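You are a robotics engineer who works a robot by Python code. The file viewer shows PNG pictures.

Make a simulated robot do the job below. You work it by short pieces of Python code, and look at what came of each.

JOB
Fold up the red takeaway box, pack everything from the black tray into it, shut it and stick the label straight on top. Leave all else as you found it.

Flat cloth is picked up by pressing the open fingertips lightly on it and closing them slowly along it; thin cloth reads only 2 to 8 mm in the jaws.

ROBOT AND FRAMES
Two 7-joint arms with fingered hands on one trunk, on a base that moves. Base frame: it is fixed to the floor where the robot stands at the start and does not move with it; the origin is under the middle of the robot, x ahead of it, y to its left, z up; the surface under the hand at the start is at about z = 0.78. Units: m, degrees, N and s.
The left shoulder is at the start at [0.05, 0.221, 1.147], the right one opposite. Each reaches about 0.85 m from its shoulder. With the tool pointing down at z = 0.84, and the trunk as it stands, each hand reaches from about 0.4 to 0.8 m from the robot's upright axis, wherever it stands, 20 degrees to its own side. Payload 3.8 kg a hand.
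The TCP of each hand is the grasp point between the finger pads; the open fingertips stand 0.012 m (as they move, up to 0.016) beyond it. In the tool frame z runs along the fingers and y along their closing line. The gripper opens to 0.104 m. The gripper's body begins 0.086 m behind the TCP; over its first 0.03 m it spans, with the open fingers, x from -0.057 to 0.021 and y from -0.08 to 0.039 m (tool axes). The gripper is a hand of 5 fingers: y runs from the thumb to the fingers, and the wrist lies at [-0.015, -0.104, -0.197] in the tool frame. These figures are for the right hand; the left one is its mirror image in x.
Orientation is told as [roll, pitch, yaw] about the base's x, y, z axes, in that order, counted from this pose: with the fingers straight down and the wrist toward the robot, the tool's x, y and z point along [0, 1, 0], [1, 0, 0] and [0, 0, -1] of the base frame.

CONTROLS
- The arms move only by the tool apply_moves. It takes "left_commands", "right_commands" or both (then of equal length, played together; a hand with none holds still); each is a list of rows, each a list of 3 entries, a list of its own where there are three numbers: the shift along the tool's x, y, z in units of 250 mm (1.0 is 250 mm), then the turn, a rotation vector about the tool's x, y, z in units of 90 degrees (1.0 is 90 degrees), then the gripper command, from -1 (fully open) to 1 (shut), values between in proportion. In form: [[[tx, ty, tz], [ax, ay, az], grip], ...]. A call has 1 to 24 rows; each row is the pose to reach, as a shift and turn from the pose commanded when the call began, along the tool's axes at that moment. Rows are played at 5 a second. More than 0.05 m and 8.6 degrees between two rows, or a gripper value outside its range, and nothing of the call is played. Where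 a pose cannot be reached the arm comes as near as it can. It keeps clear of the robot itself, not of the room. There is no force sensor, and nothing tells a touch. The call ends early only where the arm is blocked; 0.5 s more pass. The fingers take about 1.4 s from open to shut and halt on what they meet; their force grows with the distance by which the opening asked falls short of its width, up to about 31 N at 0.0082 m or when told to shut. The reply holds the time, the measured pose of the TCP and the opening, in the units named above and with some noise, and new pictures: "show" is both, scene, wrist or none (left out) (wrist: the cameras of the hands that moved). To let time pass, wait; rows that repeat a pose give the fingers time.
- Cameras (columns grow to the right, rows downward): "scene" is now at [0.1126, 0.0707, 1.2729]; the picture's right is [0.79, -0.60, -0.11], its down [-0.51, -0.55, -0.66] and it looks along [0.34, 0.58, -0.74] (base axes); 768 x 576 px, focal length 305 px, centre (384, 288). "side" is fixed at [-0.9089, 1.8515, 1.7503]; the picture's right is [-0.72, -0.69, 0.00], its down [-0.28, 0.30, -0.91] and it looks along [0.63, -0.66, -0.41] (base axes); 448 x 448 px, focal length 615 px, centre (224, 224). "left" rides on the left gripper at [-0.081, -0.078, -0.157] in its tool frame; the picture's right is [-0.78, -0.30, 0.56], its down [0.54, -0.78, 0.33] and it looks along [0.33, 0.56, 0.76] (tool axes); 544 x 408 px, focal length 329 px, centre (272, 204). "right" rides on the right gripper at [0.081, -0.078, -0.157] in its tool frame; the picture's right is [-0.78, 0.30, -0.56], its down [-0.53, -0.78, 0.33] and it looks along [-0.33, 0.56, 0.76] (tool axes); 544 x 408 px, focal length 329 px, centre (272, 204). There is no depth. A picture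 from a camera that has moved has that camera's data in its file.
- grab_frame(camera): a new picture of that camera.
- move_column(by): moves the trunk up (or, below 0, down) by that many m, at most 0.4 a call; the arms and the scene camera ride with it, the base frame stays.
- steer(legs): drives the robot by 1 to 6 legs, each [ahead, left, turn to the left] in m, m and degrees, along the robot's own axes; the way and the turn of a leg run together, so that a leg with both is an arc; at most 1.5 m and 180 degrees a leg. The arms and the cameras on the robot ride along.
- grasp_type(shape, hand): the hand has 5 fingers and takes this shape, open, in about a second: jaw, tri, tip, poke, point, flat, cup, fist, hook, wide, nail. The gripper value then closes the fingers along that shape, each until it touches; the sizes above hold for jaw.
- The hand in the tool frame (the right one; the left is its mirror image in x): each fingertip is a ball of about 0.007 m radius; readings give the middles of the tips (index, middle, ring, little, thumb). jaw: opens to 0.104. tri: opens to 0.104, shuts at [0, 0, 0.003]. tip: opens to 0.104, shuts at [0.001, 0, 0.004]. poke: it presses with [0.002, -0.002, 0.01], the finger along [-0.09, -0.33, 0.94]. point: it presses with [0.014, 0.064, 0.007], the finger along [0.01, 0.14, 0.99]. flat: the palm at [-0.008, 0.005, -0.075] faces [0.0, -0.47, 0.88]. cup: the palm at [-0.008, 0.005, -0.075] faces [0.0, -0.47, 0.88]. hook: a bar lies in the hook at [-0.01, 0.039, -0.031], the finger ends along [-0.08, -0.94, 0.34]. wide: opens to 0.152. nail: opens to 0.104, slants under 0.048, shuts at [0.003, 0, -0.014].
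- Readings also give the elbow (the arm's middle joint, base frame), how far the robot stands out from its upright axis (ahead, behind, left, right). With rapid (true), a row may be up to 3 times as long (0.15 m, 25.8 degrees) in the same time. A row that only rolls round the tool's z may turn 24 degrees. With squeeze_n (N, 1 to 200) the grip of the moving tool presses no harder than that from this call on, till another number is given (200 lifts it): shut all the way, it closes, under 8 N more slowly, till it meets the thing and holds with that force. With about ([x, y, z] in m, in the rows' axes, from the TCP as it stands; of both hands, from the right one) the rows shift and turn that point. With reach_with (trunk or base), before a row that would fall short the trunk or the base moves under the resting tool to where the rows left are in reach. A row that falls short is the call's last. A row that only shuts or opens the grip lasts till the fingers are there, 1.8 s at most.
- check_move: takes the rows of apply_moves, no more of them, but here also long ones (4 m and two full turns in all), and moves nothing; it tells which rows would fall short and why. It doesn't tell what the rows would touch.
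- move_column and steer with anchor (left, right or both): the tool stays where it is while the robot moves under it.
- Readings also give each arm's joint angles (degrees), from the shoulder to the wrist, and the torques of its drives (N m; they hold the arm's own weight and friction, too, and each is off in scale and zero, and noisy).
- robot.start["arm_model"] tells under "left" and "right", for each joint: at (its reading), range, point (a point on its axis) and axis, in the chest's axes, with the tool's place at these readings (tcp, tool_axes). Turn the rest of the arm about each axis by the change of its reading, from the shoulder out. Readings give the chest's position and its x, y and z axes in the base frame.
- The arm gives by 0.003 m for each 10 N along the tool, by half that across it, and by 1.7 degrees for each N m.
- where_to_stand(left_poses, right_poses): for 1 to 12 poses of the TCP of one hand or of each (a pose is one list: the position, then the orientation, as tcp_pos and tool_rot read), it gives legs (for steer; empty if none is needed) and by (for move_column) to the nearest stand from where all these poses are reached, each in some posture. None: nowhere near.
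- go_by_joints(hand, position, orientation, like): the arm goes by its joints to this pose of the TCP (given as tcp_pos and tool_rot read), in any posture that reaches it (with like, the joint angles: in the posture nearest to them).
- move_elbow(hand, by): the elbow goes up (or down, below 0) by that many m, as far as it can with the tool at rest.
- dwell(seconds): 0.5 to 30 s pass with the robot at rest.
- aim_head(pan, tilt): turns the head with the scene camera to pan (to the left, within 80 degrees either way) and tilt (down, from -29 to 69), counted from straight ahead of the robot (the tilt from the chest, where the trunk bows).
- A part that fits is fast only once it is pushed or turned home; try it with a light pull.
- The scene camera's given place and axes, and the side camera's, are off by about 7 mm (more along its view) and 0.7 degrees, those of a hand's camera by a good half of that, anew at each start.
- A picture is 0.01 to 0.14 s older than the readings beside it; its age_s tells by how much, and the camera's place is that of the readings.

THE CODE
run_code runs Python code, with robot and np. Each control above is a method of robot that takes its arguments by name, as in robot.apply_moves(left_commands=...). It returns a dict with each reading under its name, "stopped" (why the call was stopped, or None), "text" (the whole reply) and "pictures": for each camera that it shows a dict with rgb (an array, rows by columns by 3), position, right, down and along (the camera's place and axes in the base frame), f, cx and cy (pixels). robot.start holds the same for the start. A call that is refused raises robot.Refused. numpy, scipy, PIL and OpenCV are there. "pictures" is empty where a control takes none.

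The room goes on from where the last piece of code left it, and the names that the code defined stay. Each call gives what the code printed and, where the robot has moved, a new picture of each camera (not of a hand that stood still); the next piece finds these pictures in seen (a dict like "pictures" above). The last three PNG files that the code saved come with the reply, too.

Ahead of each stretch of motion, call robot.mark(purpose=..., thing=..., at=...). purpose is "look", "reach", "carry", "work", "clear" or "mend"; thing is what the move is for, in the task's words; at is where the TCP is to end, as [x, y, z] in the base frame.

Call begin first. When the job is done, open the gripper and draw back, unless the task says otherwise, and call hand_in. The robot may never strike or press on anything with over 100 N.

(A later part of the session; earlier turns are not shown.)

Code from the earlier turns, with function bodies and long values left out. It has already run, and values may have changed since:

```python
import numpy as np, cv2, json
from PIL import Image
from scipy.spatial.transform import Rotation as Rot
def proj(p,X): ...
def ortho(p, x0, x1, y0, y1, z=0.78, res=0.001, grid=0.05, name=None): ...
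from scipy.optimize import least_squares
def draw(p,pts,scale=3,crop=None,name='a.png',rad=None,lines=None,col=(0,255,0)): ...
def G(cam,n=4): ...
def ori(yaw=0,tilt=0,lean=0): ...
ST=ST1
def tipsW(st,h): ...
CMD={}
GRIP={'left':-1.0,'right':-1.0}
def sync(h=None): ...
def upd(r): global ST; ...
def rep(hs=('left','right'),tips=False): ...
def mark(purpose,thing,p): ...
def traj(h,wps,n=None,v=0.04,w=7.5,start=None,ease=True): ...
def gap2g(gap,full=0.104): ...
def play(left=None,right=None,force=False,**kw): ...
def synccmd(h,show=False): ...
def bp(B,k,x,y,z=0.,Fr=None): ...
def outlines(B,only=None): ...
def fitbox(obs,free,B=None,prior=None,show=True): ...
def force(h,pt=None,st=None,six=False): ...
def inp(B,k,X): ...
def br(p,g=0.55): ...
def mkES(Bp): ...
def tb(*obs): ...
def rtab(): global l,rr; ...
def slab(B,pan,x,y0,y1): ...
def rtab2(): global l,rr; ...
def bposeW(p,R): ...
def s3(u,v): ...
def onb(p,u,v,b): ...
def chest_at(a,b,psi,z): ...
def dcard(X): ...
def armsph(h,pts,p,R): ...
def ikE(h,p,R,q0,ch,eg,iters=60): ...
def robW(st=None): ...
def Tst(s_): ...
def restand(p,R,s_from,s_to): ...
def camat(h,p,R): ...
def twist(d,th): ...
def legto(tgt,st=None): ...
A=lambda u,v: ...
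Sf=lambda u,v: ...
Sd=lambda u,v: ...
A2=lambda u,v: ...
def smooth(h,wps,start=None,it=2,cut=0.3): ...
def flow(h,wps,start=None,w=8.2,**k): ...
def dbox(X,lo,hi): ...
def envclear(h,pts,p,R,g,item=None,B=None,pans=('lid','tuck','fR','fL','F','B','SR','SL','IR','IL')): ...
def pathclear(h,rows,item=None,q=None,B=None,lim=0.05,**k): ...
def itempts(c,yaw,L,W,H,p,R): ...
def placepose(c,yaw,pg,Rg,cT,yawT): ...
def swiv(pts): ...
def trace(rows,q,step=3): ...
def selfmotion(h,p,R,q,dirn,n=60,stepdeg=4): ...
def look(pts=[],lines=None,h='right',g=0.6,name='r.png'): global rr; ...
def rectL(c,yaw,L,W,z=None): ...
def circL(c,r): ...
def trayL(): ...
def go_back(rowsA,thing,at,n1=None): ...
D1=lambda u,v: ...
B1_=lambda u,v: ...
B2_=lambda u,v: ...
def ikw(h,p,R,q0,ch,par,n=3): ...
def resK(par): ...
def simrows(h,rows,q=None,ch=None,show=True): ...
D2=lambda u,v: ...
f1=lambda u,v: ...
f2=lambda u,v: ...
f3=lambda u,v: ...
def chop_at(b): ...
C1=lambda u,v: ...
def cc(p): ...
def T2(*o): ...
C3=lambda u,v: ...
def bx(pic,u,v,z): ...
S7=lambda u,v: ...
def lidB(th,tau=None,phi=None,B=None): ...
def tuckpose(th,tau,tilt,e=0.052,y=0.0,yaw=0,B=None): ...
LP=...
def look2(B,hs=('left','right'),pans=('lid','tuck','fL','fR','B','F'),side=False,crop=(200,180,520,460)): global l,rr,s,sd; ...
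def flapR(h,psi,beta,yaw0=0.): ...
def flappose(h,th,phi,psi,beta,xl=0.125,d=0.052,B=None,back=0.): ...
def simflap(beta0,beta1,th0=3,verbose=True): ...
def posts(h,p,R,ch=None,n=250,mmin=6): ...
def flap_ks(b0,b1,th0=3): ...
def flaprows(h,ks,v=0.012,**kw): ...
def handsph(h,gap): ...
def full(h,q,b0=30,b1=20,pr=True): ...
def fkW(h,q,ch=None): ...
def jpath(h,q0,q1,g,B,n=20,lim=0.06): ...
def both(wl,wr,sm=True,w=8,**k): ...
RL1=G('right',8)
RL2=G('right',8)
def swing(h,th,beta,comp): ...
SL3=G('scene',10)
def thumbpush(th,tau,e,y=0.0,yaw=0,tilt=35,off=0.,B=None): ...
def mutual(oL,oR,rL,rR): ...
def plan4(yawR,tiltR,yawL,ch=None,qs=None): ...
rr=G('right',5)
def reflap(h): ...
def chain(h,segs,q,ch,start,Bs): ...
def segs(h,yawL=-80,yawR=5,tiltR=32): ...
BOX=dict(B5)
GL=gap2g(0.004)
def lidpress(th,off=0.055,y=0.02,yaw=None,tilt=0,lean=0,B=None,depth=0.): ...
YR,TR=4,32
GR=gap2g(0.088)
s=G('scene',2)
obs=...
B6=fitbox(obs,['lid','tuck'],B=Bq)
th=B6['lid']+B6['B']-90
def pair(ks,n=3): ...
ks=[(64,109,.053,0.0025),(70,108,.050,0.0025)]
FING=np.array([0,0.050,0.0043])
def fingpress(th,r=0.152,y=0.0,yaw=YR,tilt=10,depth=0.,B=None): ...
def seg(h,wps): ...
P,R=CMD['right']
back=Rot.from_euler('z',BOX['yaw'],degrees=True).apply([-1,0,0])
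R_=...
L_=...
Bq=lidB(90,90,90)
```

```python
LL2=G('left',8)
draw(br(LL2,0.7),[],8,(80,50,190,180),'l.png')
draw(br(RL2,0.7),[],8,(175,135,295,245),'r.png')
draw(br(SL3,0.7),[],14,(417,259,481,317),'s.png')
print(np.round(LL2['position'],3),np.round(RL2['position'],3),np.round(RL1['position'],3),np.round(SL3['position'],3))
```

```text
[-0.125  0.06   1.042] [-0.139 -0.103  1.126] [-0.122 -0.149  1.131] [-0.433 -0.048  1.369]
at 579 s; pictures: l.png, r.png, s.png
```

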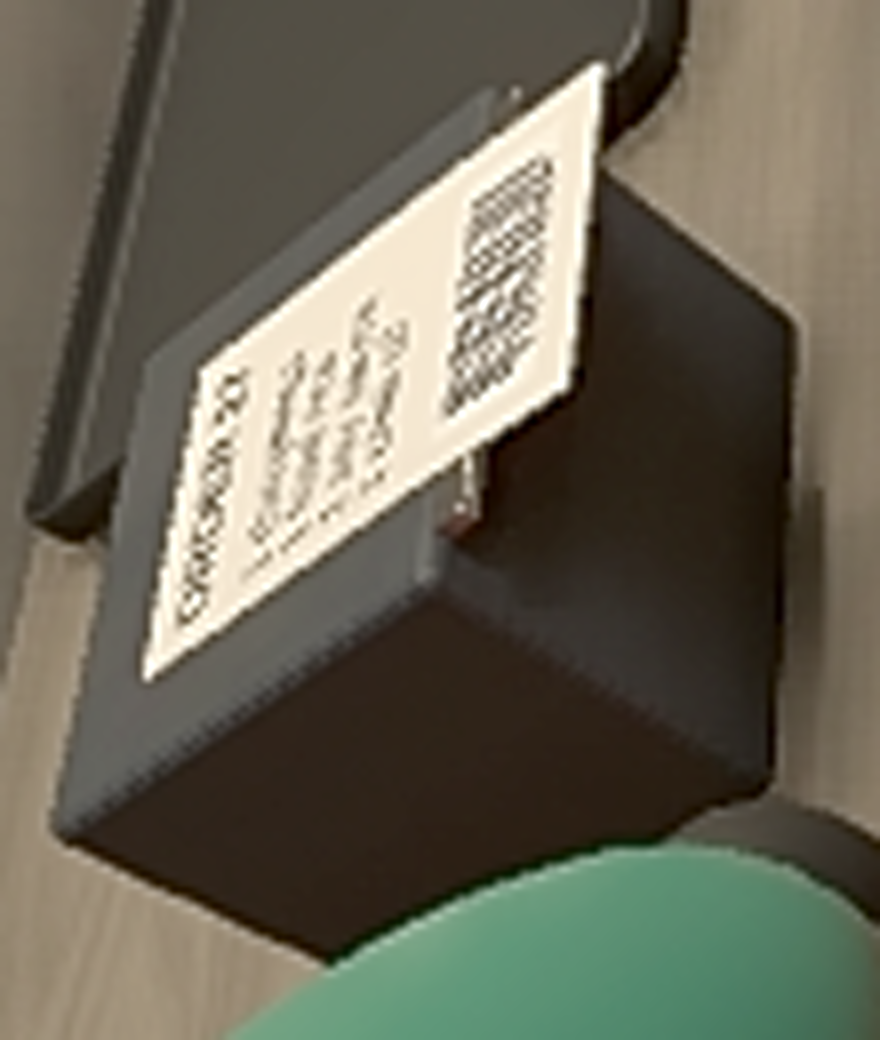

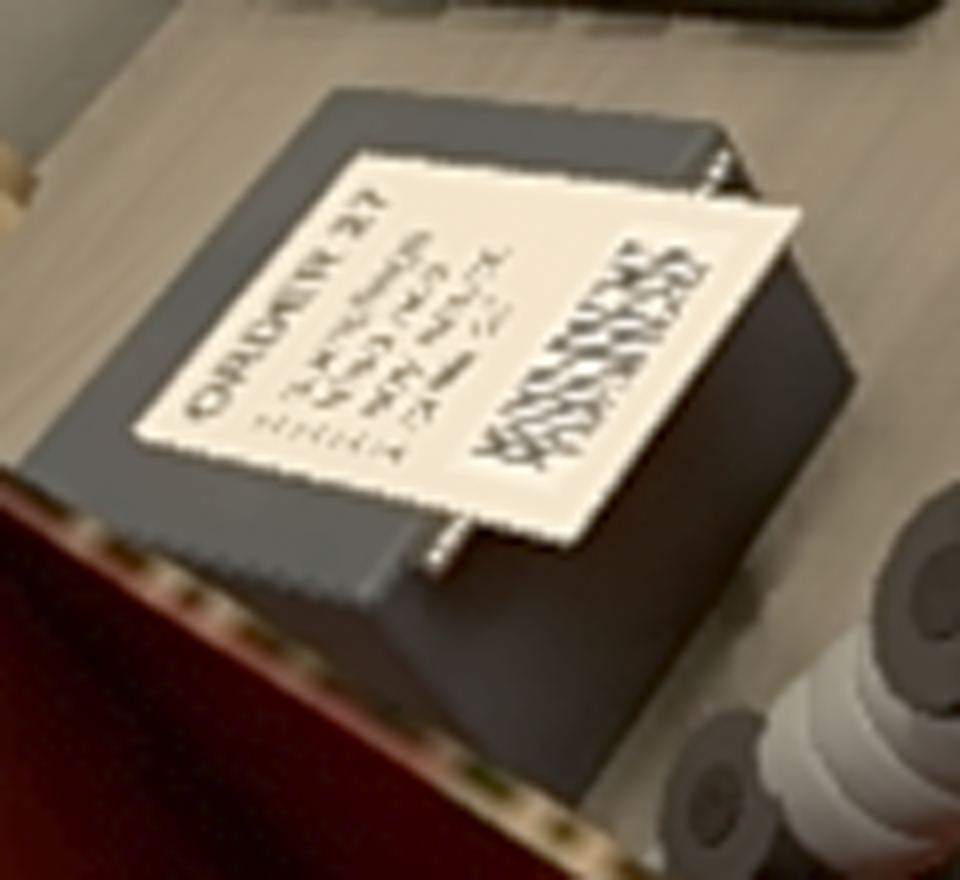

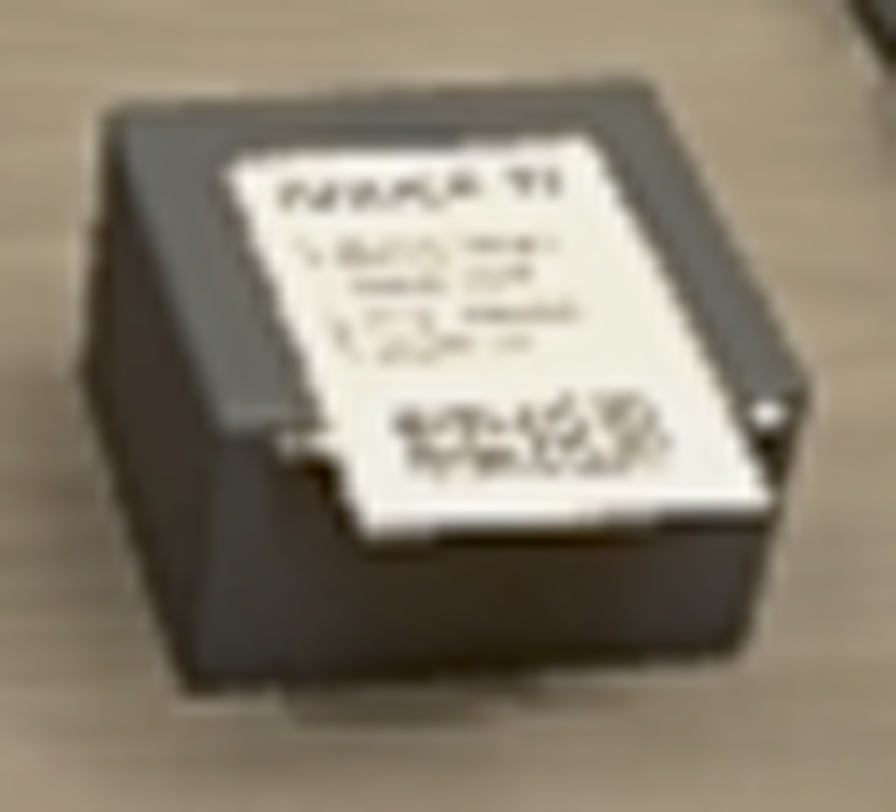

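```python
LP['LL2']=dict(crop=(80,50),sc=8,lab=[(143,682),(201,370),(606,62),(571,390)],top=[(50,836),(150,356),(503,80),(435,585)],bot=[(772,790),(797,322)],bar=[(462,520),(513,93)])
LP['RL2']=dict(crop=(175,135),sc=8,lab=[(130,433),(359,152),(804,211),(570,546)],top=[None,(333,87),(718,122),(367,602)],bot=[(580,808),(858,380)],bar=[(433,572),(727,152)])
LP['SL3']=dict(crop=(417,259),sc=14,lab=[(223,160),(590,138),(772,505),(368,530)],top=[(108,103),(650,78),(810,392),(222,432)],bot=[(188,692),(742,655)])
def lp(n,k,i):
    v=LP[n].get(k); 
    if v is None or v[i] is None: return None
    return (globals()[n],LP[n]['crop'][0]+v[i][0]/LP[n]['sc'],LP[n]['crop'][1]+v[i][1]/LP[n]['sc'])
def trils(ob):
    so=least_squares(lambda X:np.concatenate([proj(p,X)-[u,v] for p,u,v in ob]),[0.2,-0.3,0.84]); return so.x,np.abs(so.fun).max()
LT={}
for k,n_ in(('lab',4),('top',4),('bot',2),('bar',2)):
    LT[k]=[]
    for i in range(n_):
        ob=[o for o in(lp(n,k,i) for n in LP) if o]; X,e=trils(ob); LT[k].append(X); print(k,i,X.round(4),round(e,1),len(ob))
C=np.array(LT['lab']); print('w',np.linalg.norm(C[0]-C[1]).round(4),np.linalg.norm(C[3]-C[2]).round(4),'len',np.linalg.norm(C[0]-C[3]).round(4),np.linalg.norm(C[1]-C[2]).round(4))
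d=(C[0]+C[1]-C[2]-C[3])/2; e=(C[0]+C[3]-C[1]-C[2])/2; print('yaw',np.degrees(np.arctan2(d[1],d[0])).round(2),np.degrees(np.arctan2(-e[0],e[1])).round(2),'pitch',np.degrees(np.arcsin(d[2]/np.linalg.norm(d))).round(2))
```

```text
lab 0 [ 0.2648 -0.2652  0.8565] 1.3 6
lab 1 [ 0.2657 -0.3418  0.8565] 1.3 6
lab 2 [ 0.1511 -0.3425  0.8545] 1.0 6
lab 3 [ 0.1502 -0.2651  0.8549] 1.2 6
top 0 [ 0.2908 -0.2451  0.8542] 0.6 5
top 1 [ 0.2899 -0.3615  0.8548] 0.9 6
top 2 [ 0.1842 -0.3628  0.8539] 0.9 6
top 3 [ 0.1848 -0.246   0.8521] 1.1 6
bot 0 [ 0.1835 -0.2479  0.7827] 3.2 5
bot 1 [ 0.1847 -0.3621  0.7835] 0.9 6
bar 0 [ 0.1777 -0.2558  0.852 ] 1.6 2
bar 1 [ 0.1772 -0.3548  0.8544] 1.0 2
w 0.0766 0.0774 len 0.1146 0.1146
yaw 0.15 0.67 pitch 0.9
at 579 s; pictures: none, as the robot has not moved
```

```python
P,R=CMD['left']; pl=bp(BOX,'base',0.0,0.115,0.15)
mark('work','lid of the red takeaway box',CMD['right'][0])
L_=flow('left',[(P+[0,0.003,0.03],R,gap2g(0.012),0.02),(pl,R,gap2g(0.012),0.025)])
print(play(left=L_))
r=upd(robot.dwell(seconds=5)); print(force('right'))
P,R=CMD['right']; pe=P+[-0.004,-0.006,0.03]
mark('clear','lid of the red takeaway box',pe)
print(play(right=traj('right',[(P+[0,0,0.008],R,None,0.004),(pe,R,None,0.012)])))
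Bq=lidB(90,90,90); look2(Bq,pans=('lid','F'))
```

```text
True
[-0.8 -0.6  2.4]
True
left p [-0.0726  0.0924  0.9313] err mm [-0.8 -0.8 -0.2] ytl [-75.1  -0.1   0.2] gap 0.0098 q [ 61.  40. -57.  82.  89. -69. -45.] tq [14.33, 1.81, 6.87, 3.3, 0.57, 0.48, -0.07]
right p [-0.1825 -0.0376  0.8953] err mm [-0.2 -0.6  1.1] ytl [ 7.2 10.   0. ] gap 0.0879 q [ 42.  30. -68. 120.   4. -84.  65.] tq [8.79, -0.13, 5.63, 6.17, -0.72, 0.43, -0.19]
F [array([ 0.4, -0.3,  0.2]), array([ 0.2, -0.3, -0.1])]
at 587 s; pictures: scene, right, left, side, l.png, r.png, s.png
```

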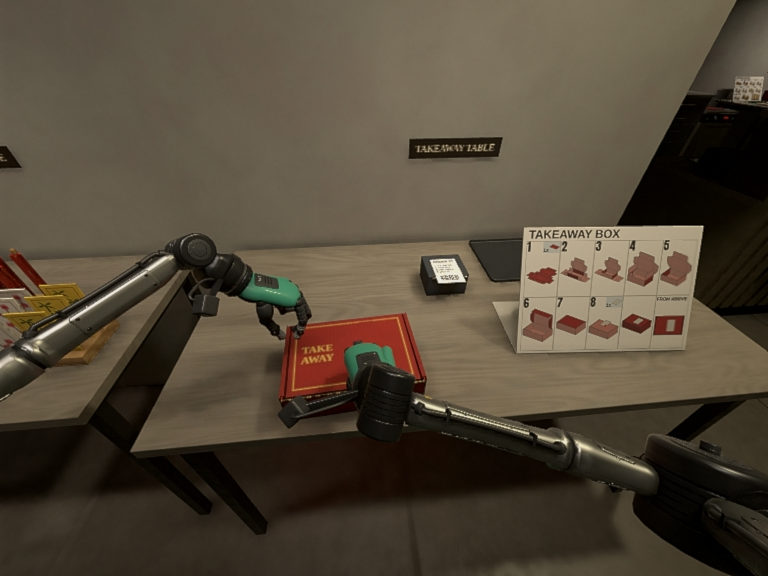

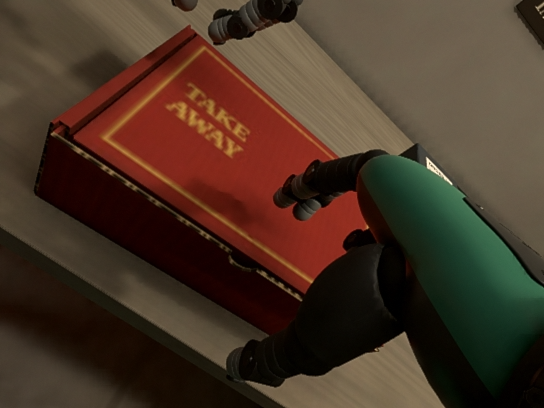

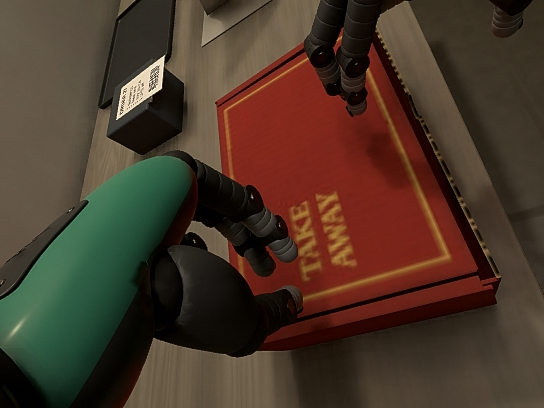

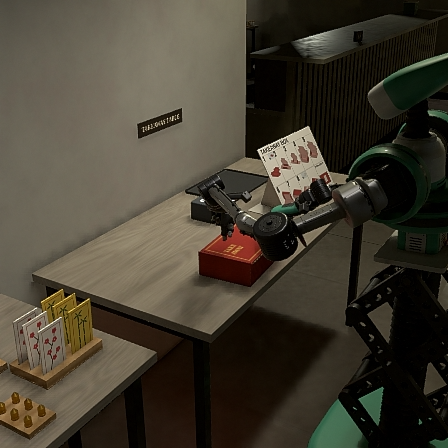

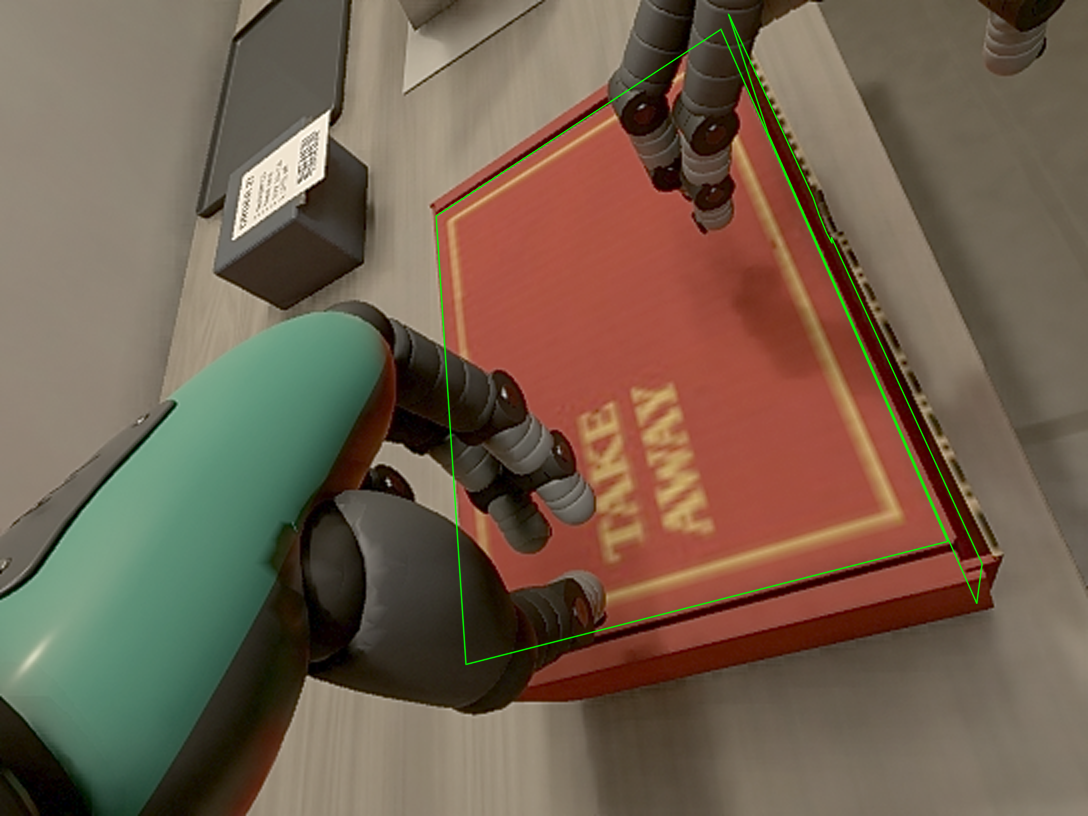

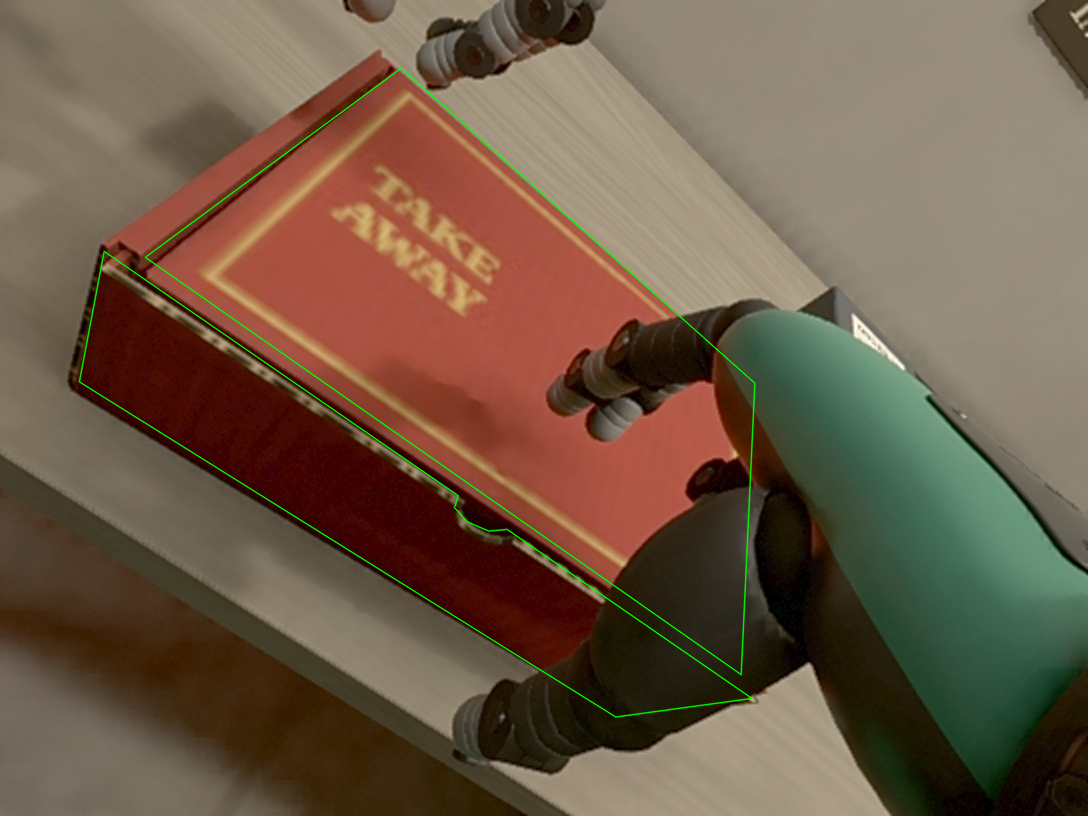

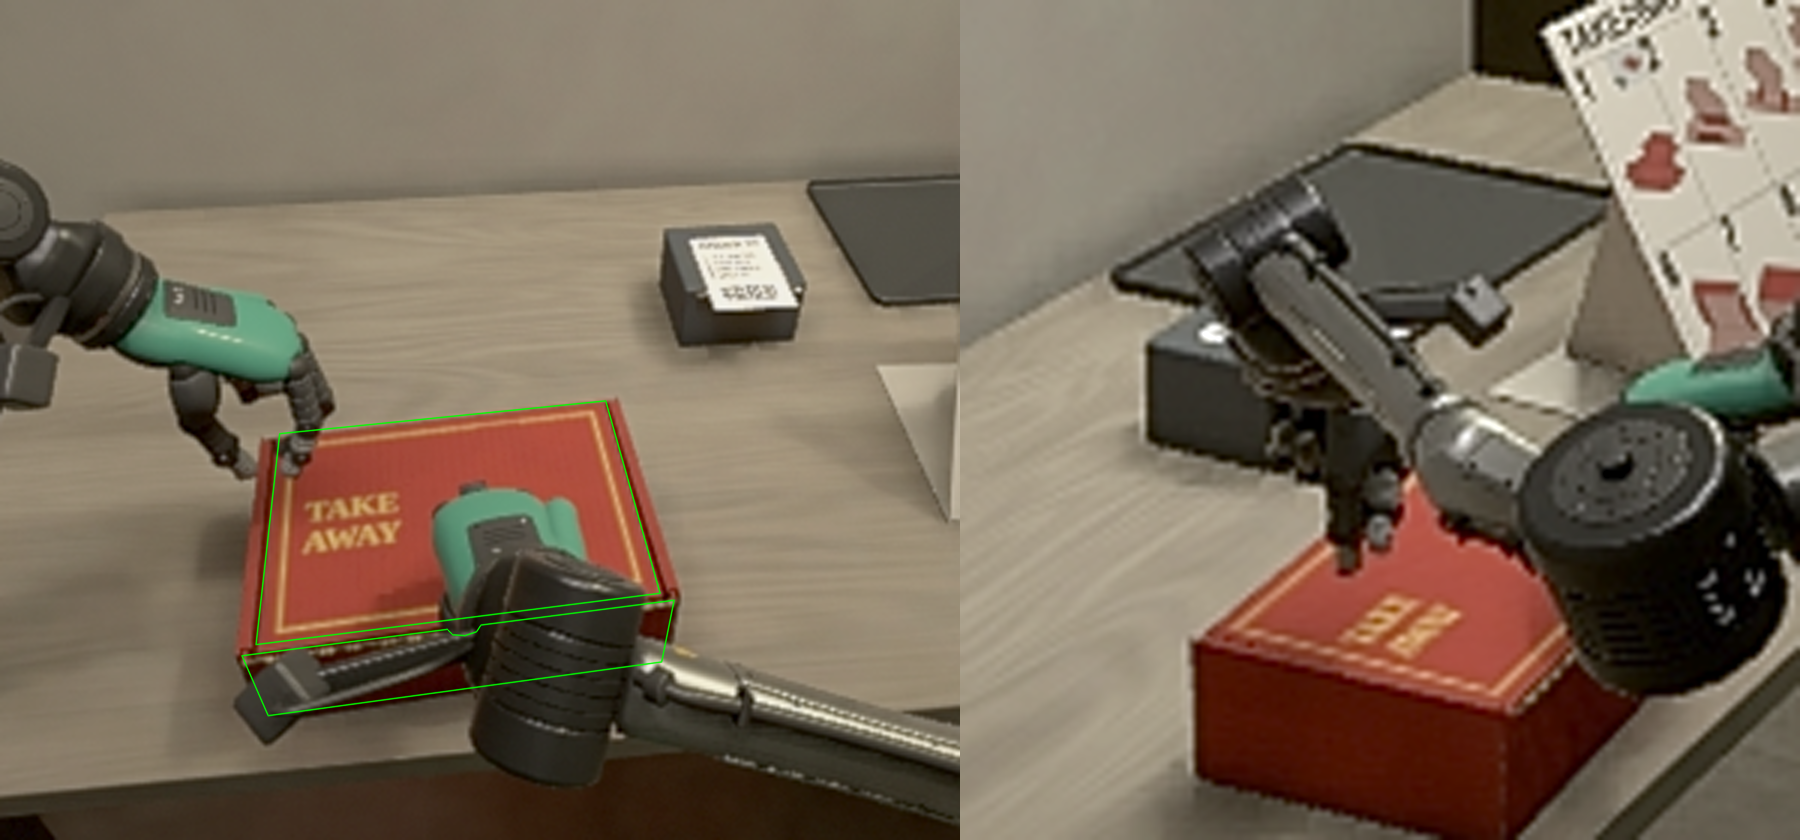

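```python
s=G('scene',10); l=G('left',6); rr=G('right',6)
draw(br(s,0.8),[],12,(612,292,697,352),'s.png')
obs=[(l,'lid',.181,.127,957/2,541/2,-0.0015),(l,'lid',0,-.127,438/2,217/2,-0.0015),(rr,'lid',.181,.127,141/2,266/2,-0.0015),(rr,'lid',0,.127,398/2,70/2,-0.0015),
     (s,'lid',.181,.127,200+256/3,180+647/3,-0.0015),(s,'lid',0,-.127,200+607/3,180+403/3,-0.0015)]
B7=fitbox(obs,['a','b','yaw','lid'],B=lidB(90,90,90)); print('theta',B7['lid']+B7['B']-90)
im1=ortho(br(l,0.6),-0.19,0.06,-0.19,0.15,z=0.866,res=0.0004,grid=0); im2=ortho(br(rr,0.6),-0.19,0.06,-0.19,0.15,z=0.866,res=0.0004,grid=0); im3=ortho(br(s,0.6),-0.19,0.06,-0.19,0.15,z=0.866,res=0.0004,grid=0)
def ovl(im,B,a1=0.06,b1=0.15,res=0.0004,extra=[]):
    for L in outlines(B,['lid'])+extra:
        u=np.c_[(b1-L[:,1])/res,(a1-L[:,0])/res]*16; cv2.polylines(im,[u.astype(np.int32)],False,(0,255,0),1,cv2.LINE_AA,4)
    return im
Image.fromarray(np.hstack([ovl(im1,B7),ovl(im3,B7)])).save('l.png'); Image.fromarray(ovl(im2,B7)).save('r.png')
```

```text
{'a': -0.0678, 'b': -0.0216, 'yaw': 3.1622, 'lid': 89.0922} res 1.7 
theta 91.00730855219302
at 587 s; pictures: s.png, l.png, r.png
```

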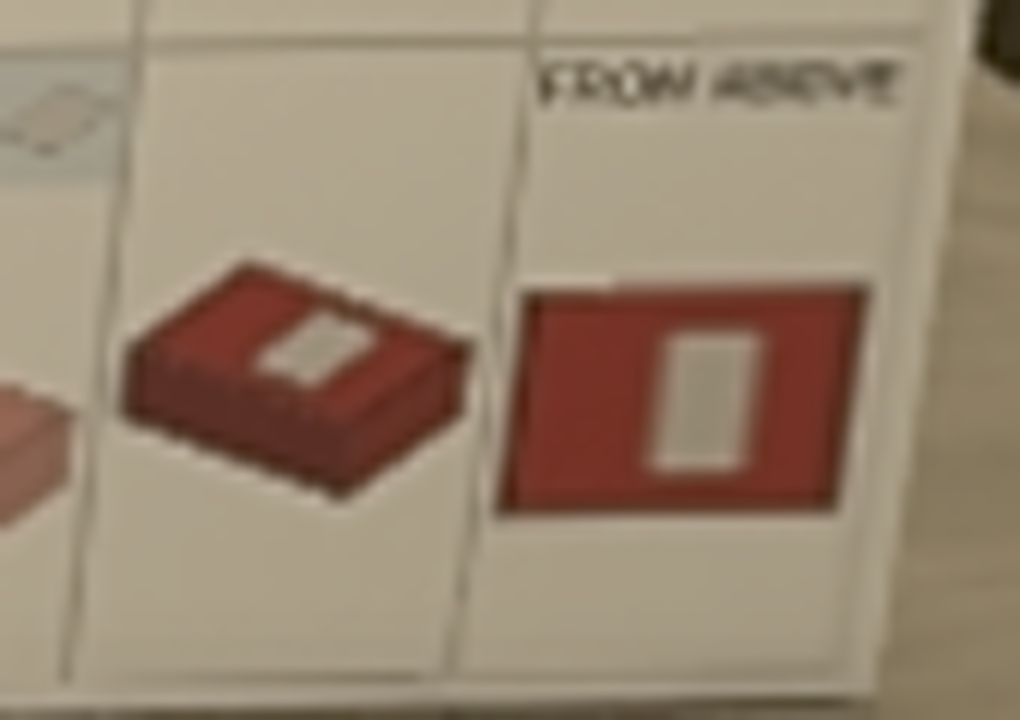

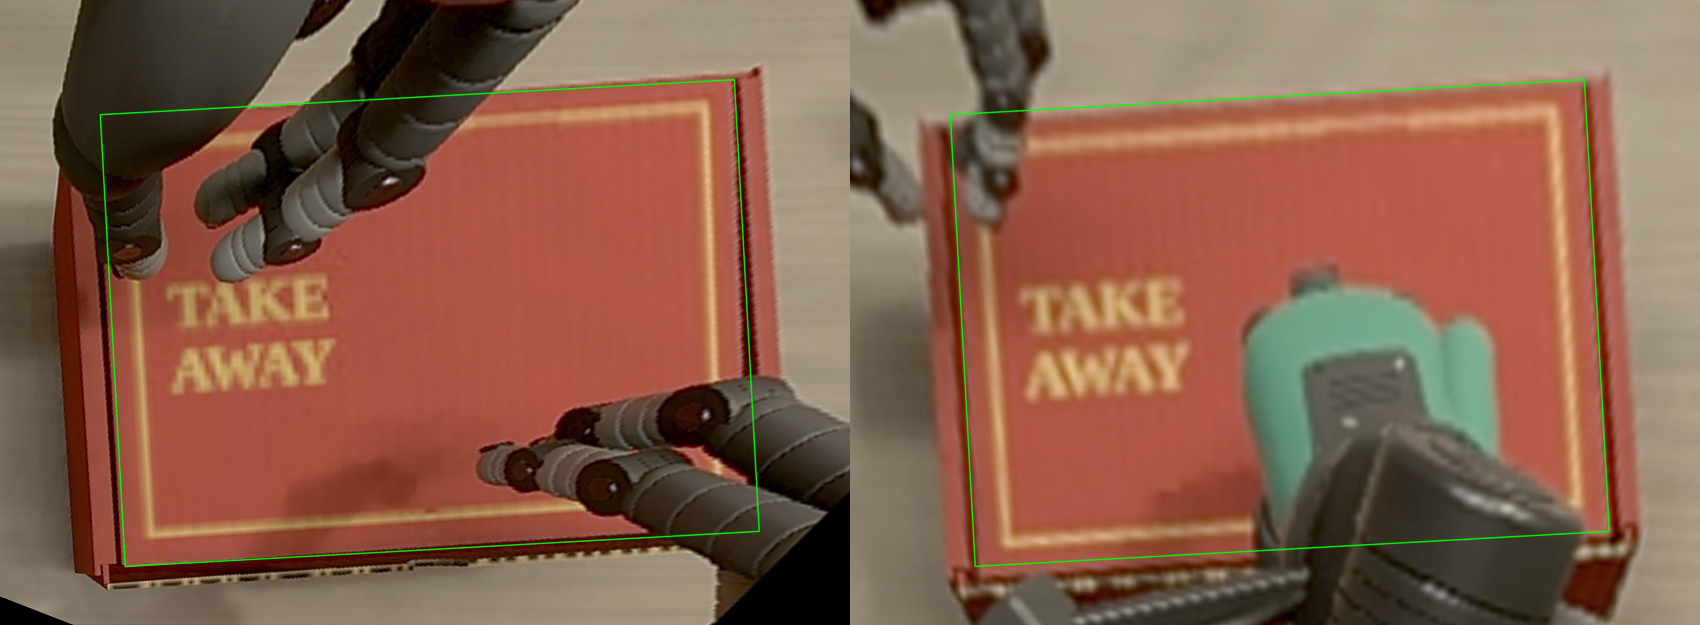

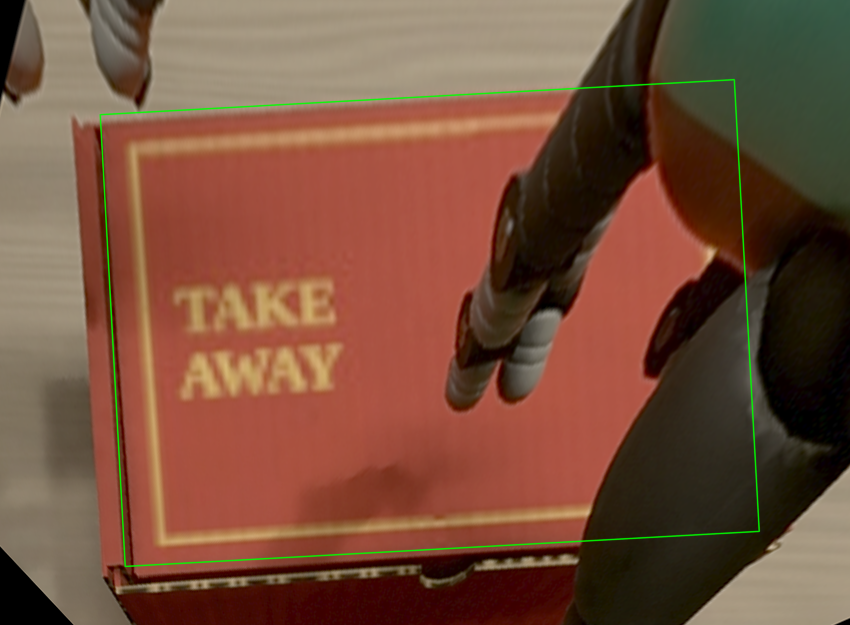

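```python
BOX=dict(B7); BOX['tuck']=90; BOX['yaw']=3.3
LAB=dict(near=np.array([0.1506,-0.3038,0.8545]),yaw=0.3,L=0.1145,W=0.0765)
TL_=62
def labpose(inset=0.012,tilt=TL_,dz=0.,back=0.):
    d=Rot.from_euler('z',LAB['yaw'],degrees=True).apply([1,0,0]); R=ori(LAB['yaw'],tilt,0)
    return LAB['near']+d*(inset-back)+[0,0,dz]-R@[0,0,0.003],R
DA=0.078
pg,Rg=labpose(); pp=labpose(back=0.06,dz=0.012)[0]
P,R=CMD['right']
rows=flow('right',[(P+[0.0,-0.03,0.03],ori(5,16,0),gap2g(0.075),0.03),(np.array([-0.09,-0.22,0.945]),ori(2,40,0),gap2g(0.05),0.045),(pp-[DA,0,0],Rg,gap2g(0.03),0.04)])
q1=pathclear('right',rows,B=BOX,lim=0.05)
a0,b0,ps0=robW(); ch=chest_at(a0+DA,b0,ps0,ST['chest position'][2])
pl=bp(BOX,'base',-0.047,-0.02,0.0845+0.035)
S=[([(pg,Rg,gap2g(0.03),0.02)],False),([(pg+[-0.03,0,0.03],Rg,1,0.02),(pg+[-0.08,0.02,0.1],Rg,1,0.04),(pl+[0.02,-0.05,0.06],ori(3.3,62,0),1,0.04),(pl,ori(3.3,58,0),1,0.02)],True)]
O,Rw=chain('right',S,q1,ch,(pp,Rg,0),[BOX,BOX]); print(O[0][-1][1][3:].round(3))
for g in (0.03,0.02,0.0):
    P_,rad,N=handsph('right',g); X=pg+P_@Rg.T; print(g,[(n,(x-LAB['near'])[[0,2]].round(3).tolist()) for n,x in zip(N,X) if n in('i0','i1','i2','t0','t1','t2','t3','r1','r2')])
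```

```text
right 11 rows worst [0. 0.] margin 15 q [ 32.  42. -58.  75. -87. -43. 142.] elbow [-0.47 -0.43  1.02]
   wrist 0.32..0.53 max dq 16 {'lid': (0.036, 'arm19', 9), 'tuck': (0.041, 'arm19', 9), 'fR': (0.038, 'arm19', 9), 'F': (0.027, 'arm19', 9), 'SR': (0.024, 'arm19', 9), 'IR': (0.031, 'arm19', 9)}
   right 5 m 16 err 0.000 wr 0.54..0.58 [ 42.  31. -62.  52. -96. -40. 156.] el [-0.34 -0.38  1.02] {'stand': (0.011, 't0', 4)}
   right 18 m 20 err 0.000 wr 0.36..0.57 [ 12.  29. -67. 112. -79. -65.  95.] el [-0.47 -0.37  0.96] {'stand': (0.017, 't0', 0)}
[[-0.34  -0.383  1.023]
 [-0.251 -0.381  0.96 ]
 [-0.063 -0.32   0.856]
 [-0.009 -0.32   0.865]]
0.03 [('i0', [0.023, 0.019]), ('i1', [0.017, 0.033]), ('i2', [0.006, 0.052]), ('r1', [-0.033, 0.019]), ('r2', [-0.013, 0.036]), ('t0', [0.001, -0.019]), ('t1', [-0.019, -0.018]), ('t2', [-0.047, -0.013]), ('t3', [-0.082, 0.01])]
0.02 [('i0', [0.021, 0.015]), ('i1', [0.014, 0.029]), ('i2', [0.004, 0.048]), ('r1', [-0.033, 0.019]), ('r2', [-0.013, 0.036]), ('t0', [0.003, -0.015]), ('t1', [-0.016, -0.014]), ('t2', [-0.045, -0.011]), ('t3', [-0.082, 0.01])]
0.0 [('i0', [0.016, 0.006]), ('i1', [0.01, 0.02]), ('i2', [-0.001, 0.039]), ('r1', [-0.033, 0.019]), ('r2', [-0.013, 0.036]), ('t0', [0.008, -0.007]), ('t1', [-0.012, -0.005]), ('t2', [-0.043, -0.007]), ('t3', [-0.082, 0.01])]
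at 587 s; pictures: none, as the robot has not moved
```

```python
TL_=65
pg,Rg=labpose(0.013,TL_); pp=labpose(0.013,TL_,back=0.065,dz=0.022)[0]
rows=flow('right',[(P+[0.0,-0.03,0.03],ori(5,16,0),gap2g(0.075),0.03),(np.array([-0.09,-0.24,0.95]),ori(2,42,0),gap2g(0.05),0.045),(pp-[DA,0,0],Rg,gap2g(0.03),0.04)])
q1=pathclear('right',rows,B=BOX,lim=0.05)
mark('reach','label',pg)
ok=play(right=rows)
if ok:
    r=upd(robot.steer(legs=[[DA,0,0]])); print(robW()); sync(); synccmd('left',True); synccmd('right',True)
rep(); rr=G('right',6); s=G('scene',4); l=G('left',4)
LC=np.array(LT['lab']+LT['lab'][:1]); ST_=np.array(LT['top']+LT['top'][:1])
draw(br(rr,0.7),[],2,None,'r.png',lines=[LC,ST_]); draw(br(l,0.7),[],2,None,'l.png',lines=[LC,ST_]+outlines(BOX,['lid']))
draw(br(s,0.7),[],3,(250,230,570,470),'s.png',lines=[LC]+outlines(BOX,['lid']))
```

```text
right 11 rows worst [0. 0.] margin 15 q [ 31.  43. -58.  76. -90. -46. 144.] elbow [-0.47 -0.44  1.02]
   wrist 0.32..0.53 max dq 17 {'lid': (0.039, 'arm19', 9), 'tuck': (0.044, 'arm19', 9), 'fR': (0.04, 'arm19', 10), 'F': (0.03, 'arm19', 9), 'SR': (0.027, 'arm19', 10), 'IR': (0.034, 'arm19', 10)}
(np.float64(-0.5408464238057399), np.float64(-0.029540117053587497), np.float64(-0.7171450669223223))
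left cmd shift mm [-1.   0.3  0.8] [-75.   -0.1   0.4] rms 0.00043
right cmd shift mm [-0.7  1.2  0.6] [ 0.6 65.2  0. ] rms 0.00042
left p [0.0059 0.0925 0.9314] err mm [ 1.  -0.3 -0.8] ytl [-75.1  -0.1   0.2] gap 0.0098 q [ 61.  40. -57.  82.  89. -69. -45.] tq [14.34, 2.07, 6.76, 3.12, 0.64, 0.42, -0.08]
right p [ 0.0961 -0.3039  0.8777] err mm [ 0.7 -1.2 -0.6] ytl [ 0.5 65.1 -0.2] gap 0.0285 q [ 32.  43. -59.  76. -89. -46. 144.] tq [9.95, 6.92, 6.08, 5.16, -0.46, -0.68, -0.12]
at 591 s; pictures: scene, right, left, side, r.png, l.png, s.png
```

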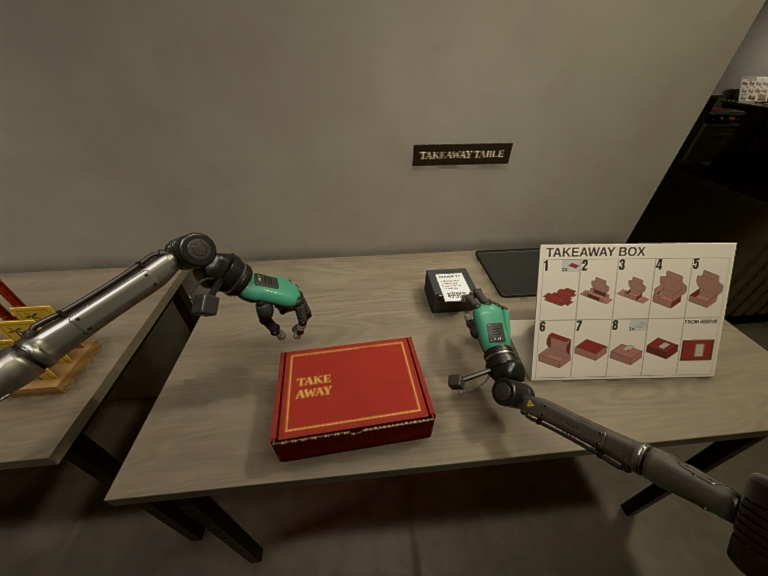

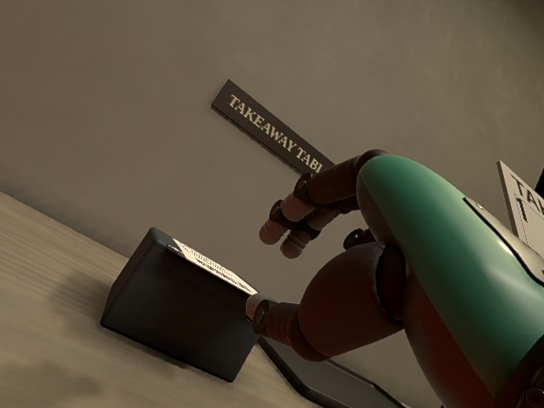

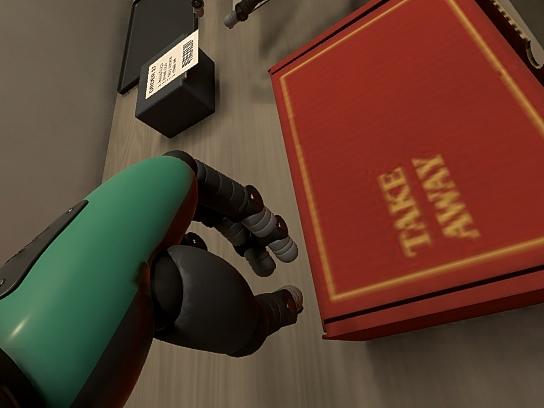

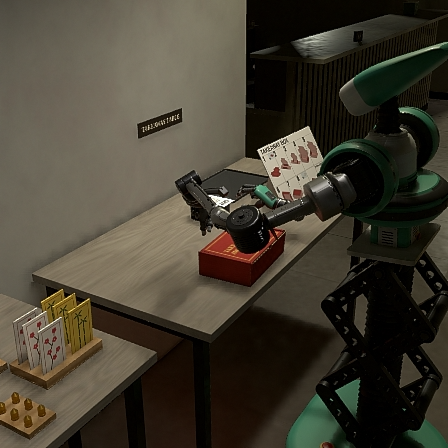

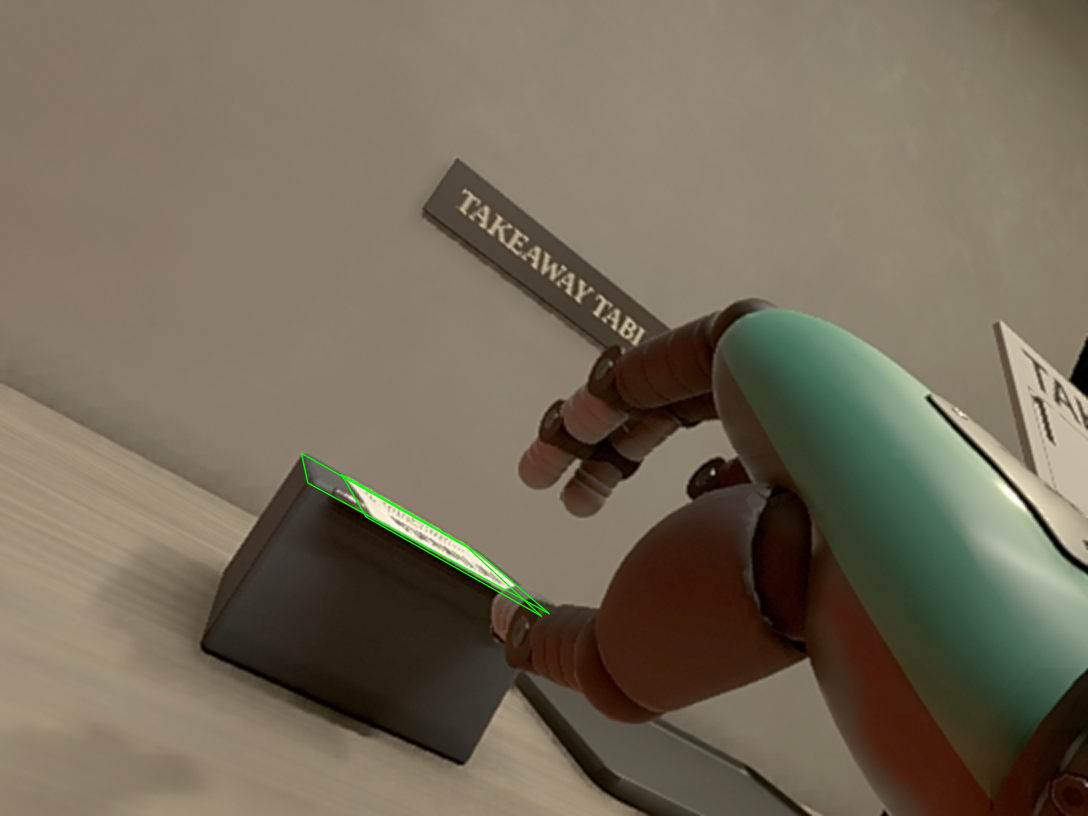

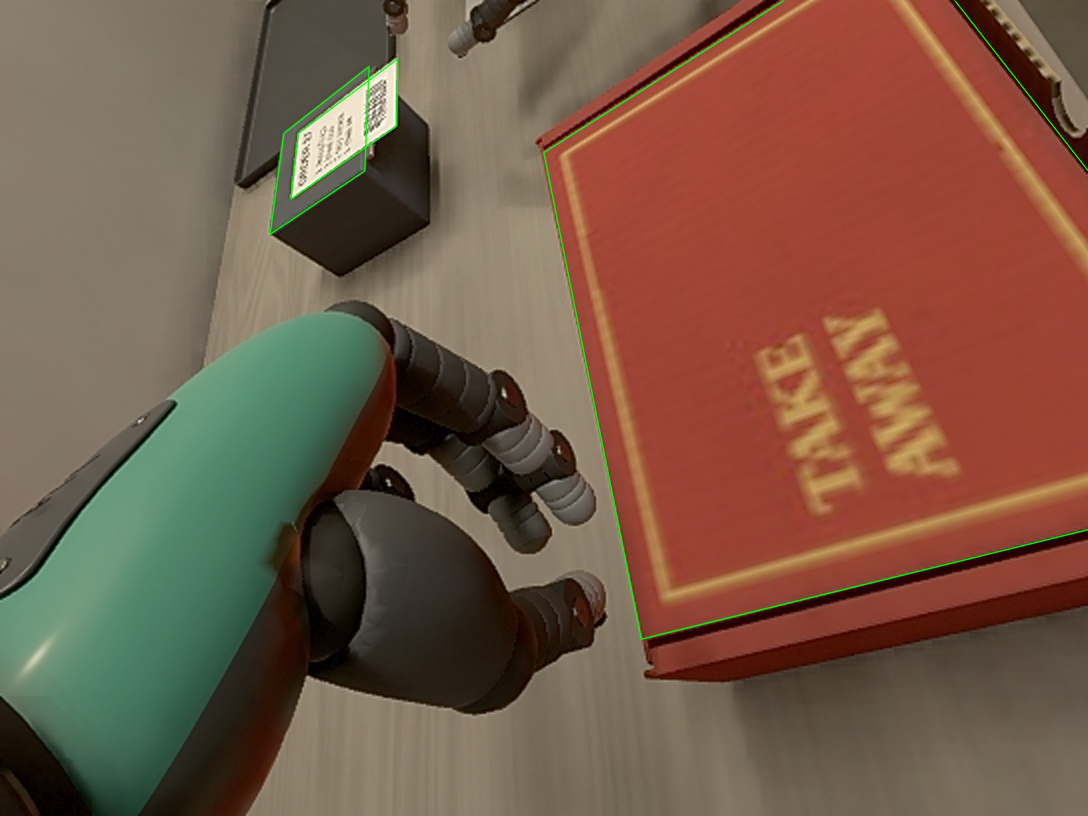

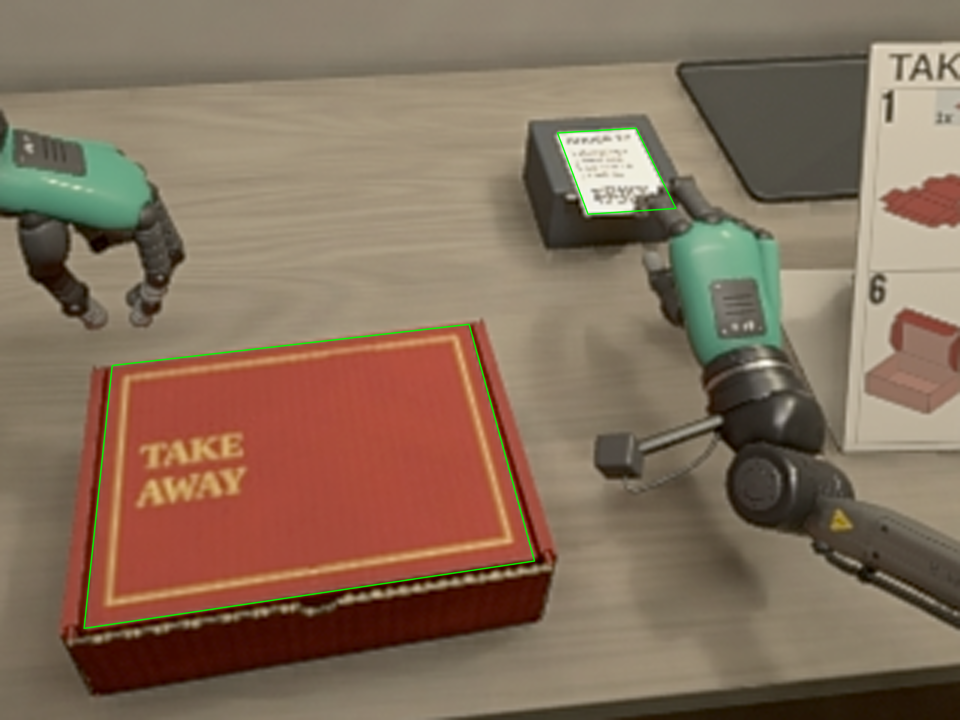

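```python
pg,Rg=labpose(0.0135,TL_)
rows=flow('right',[(labpose(0.0135,TL_,back=0.035,dz=0.001)[0],Rg,gap2g(0.026),0.015),(pg,Rg,gap2g(0.024),0.011)])
pathclear('right',rows,B=BOX,lim=0.04)
print(play(right=rows,squeeze_n=10))
rep(['right']); rr=G('right',6); l=G('left',6); s=G('scene',6)
T=tipsW(ST,'right'); print((T-LAB['near'])[[0,1,4]].round(4))
draw(br(rr,0.6),[],4,(130,150,380,350),'r.png',lines=[LC]); draw(br(l,0.7),[],6,(120,0,260,120),'l.png'); draw(br(s,0.7),[],8,(415,260,515,350),'s.png')
```

```text
right 8 rows worst [0. 0.] margin 12 q [ 44.  29. -64.  48. -99. -45. 160.] elbow [-0.33 -0.38  1.02]
   wrist 0.53..0.59 max dq 4 {'stand': (0.007, 't0', 7), 'SR': (0.03, 'arm19', 0), 'IR': (0.037, 'arm19', 0)}
True
right p [ 0.1619 -0.3038  0.8561] err mm [ 0.6 -0.   0.3] ytl [ 0.6 65.2 -0.2] gap 0.0246 q [ 44.  29. -65.  48. -99. -45. 160.] tq [11.64, 5.13, 4.71, 4.87, -0.19, -0.74, -0.19]
[[ 0.0223  0.0094  0.0178]
 [ 0.0231 -0.0098  0.0174]
 [ 0.0045 -0.0007 -0.0188]]
at 593 s; pictures: scene, right, side, r.png, l.png, s.png
```

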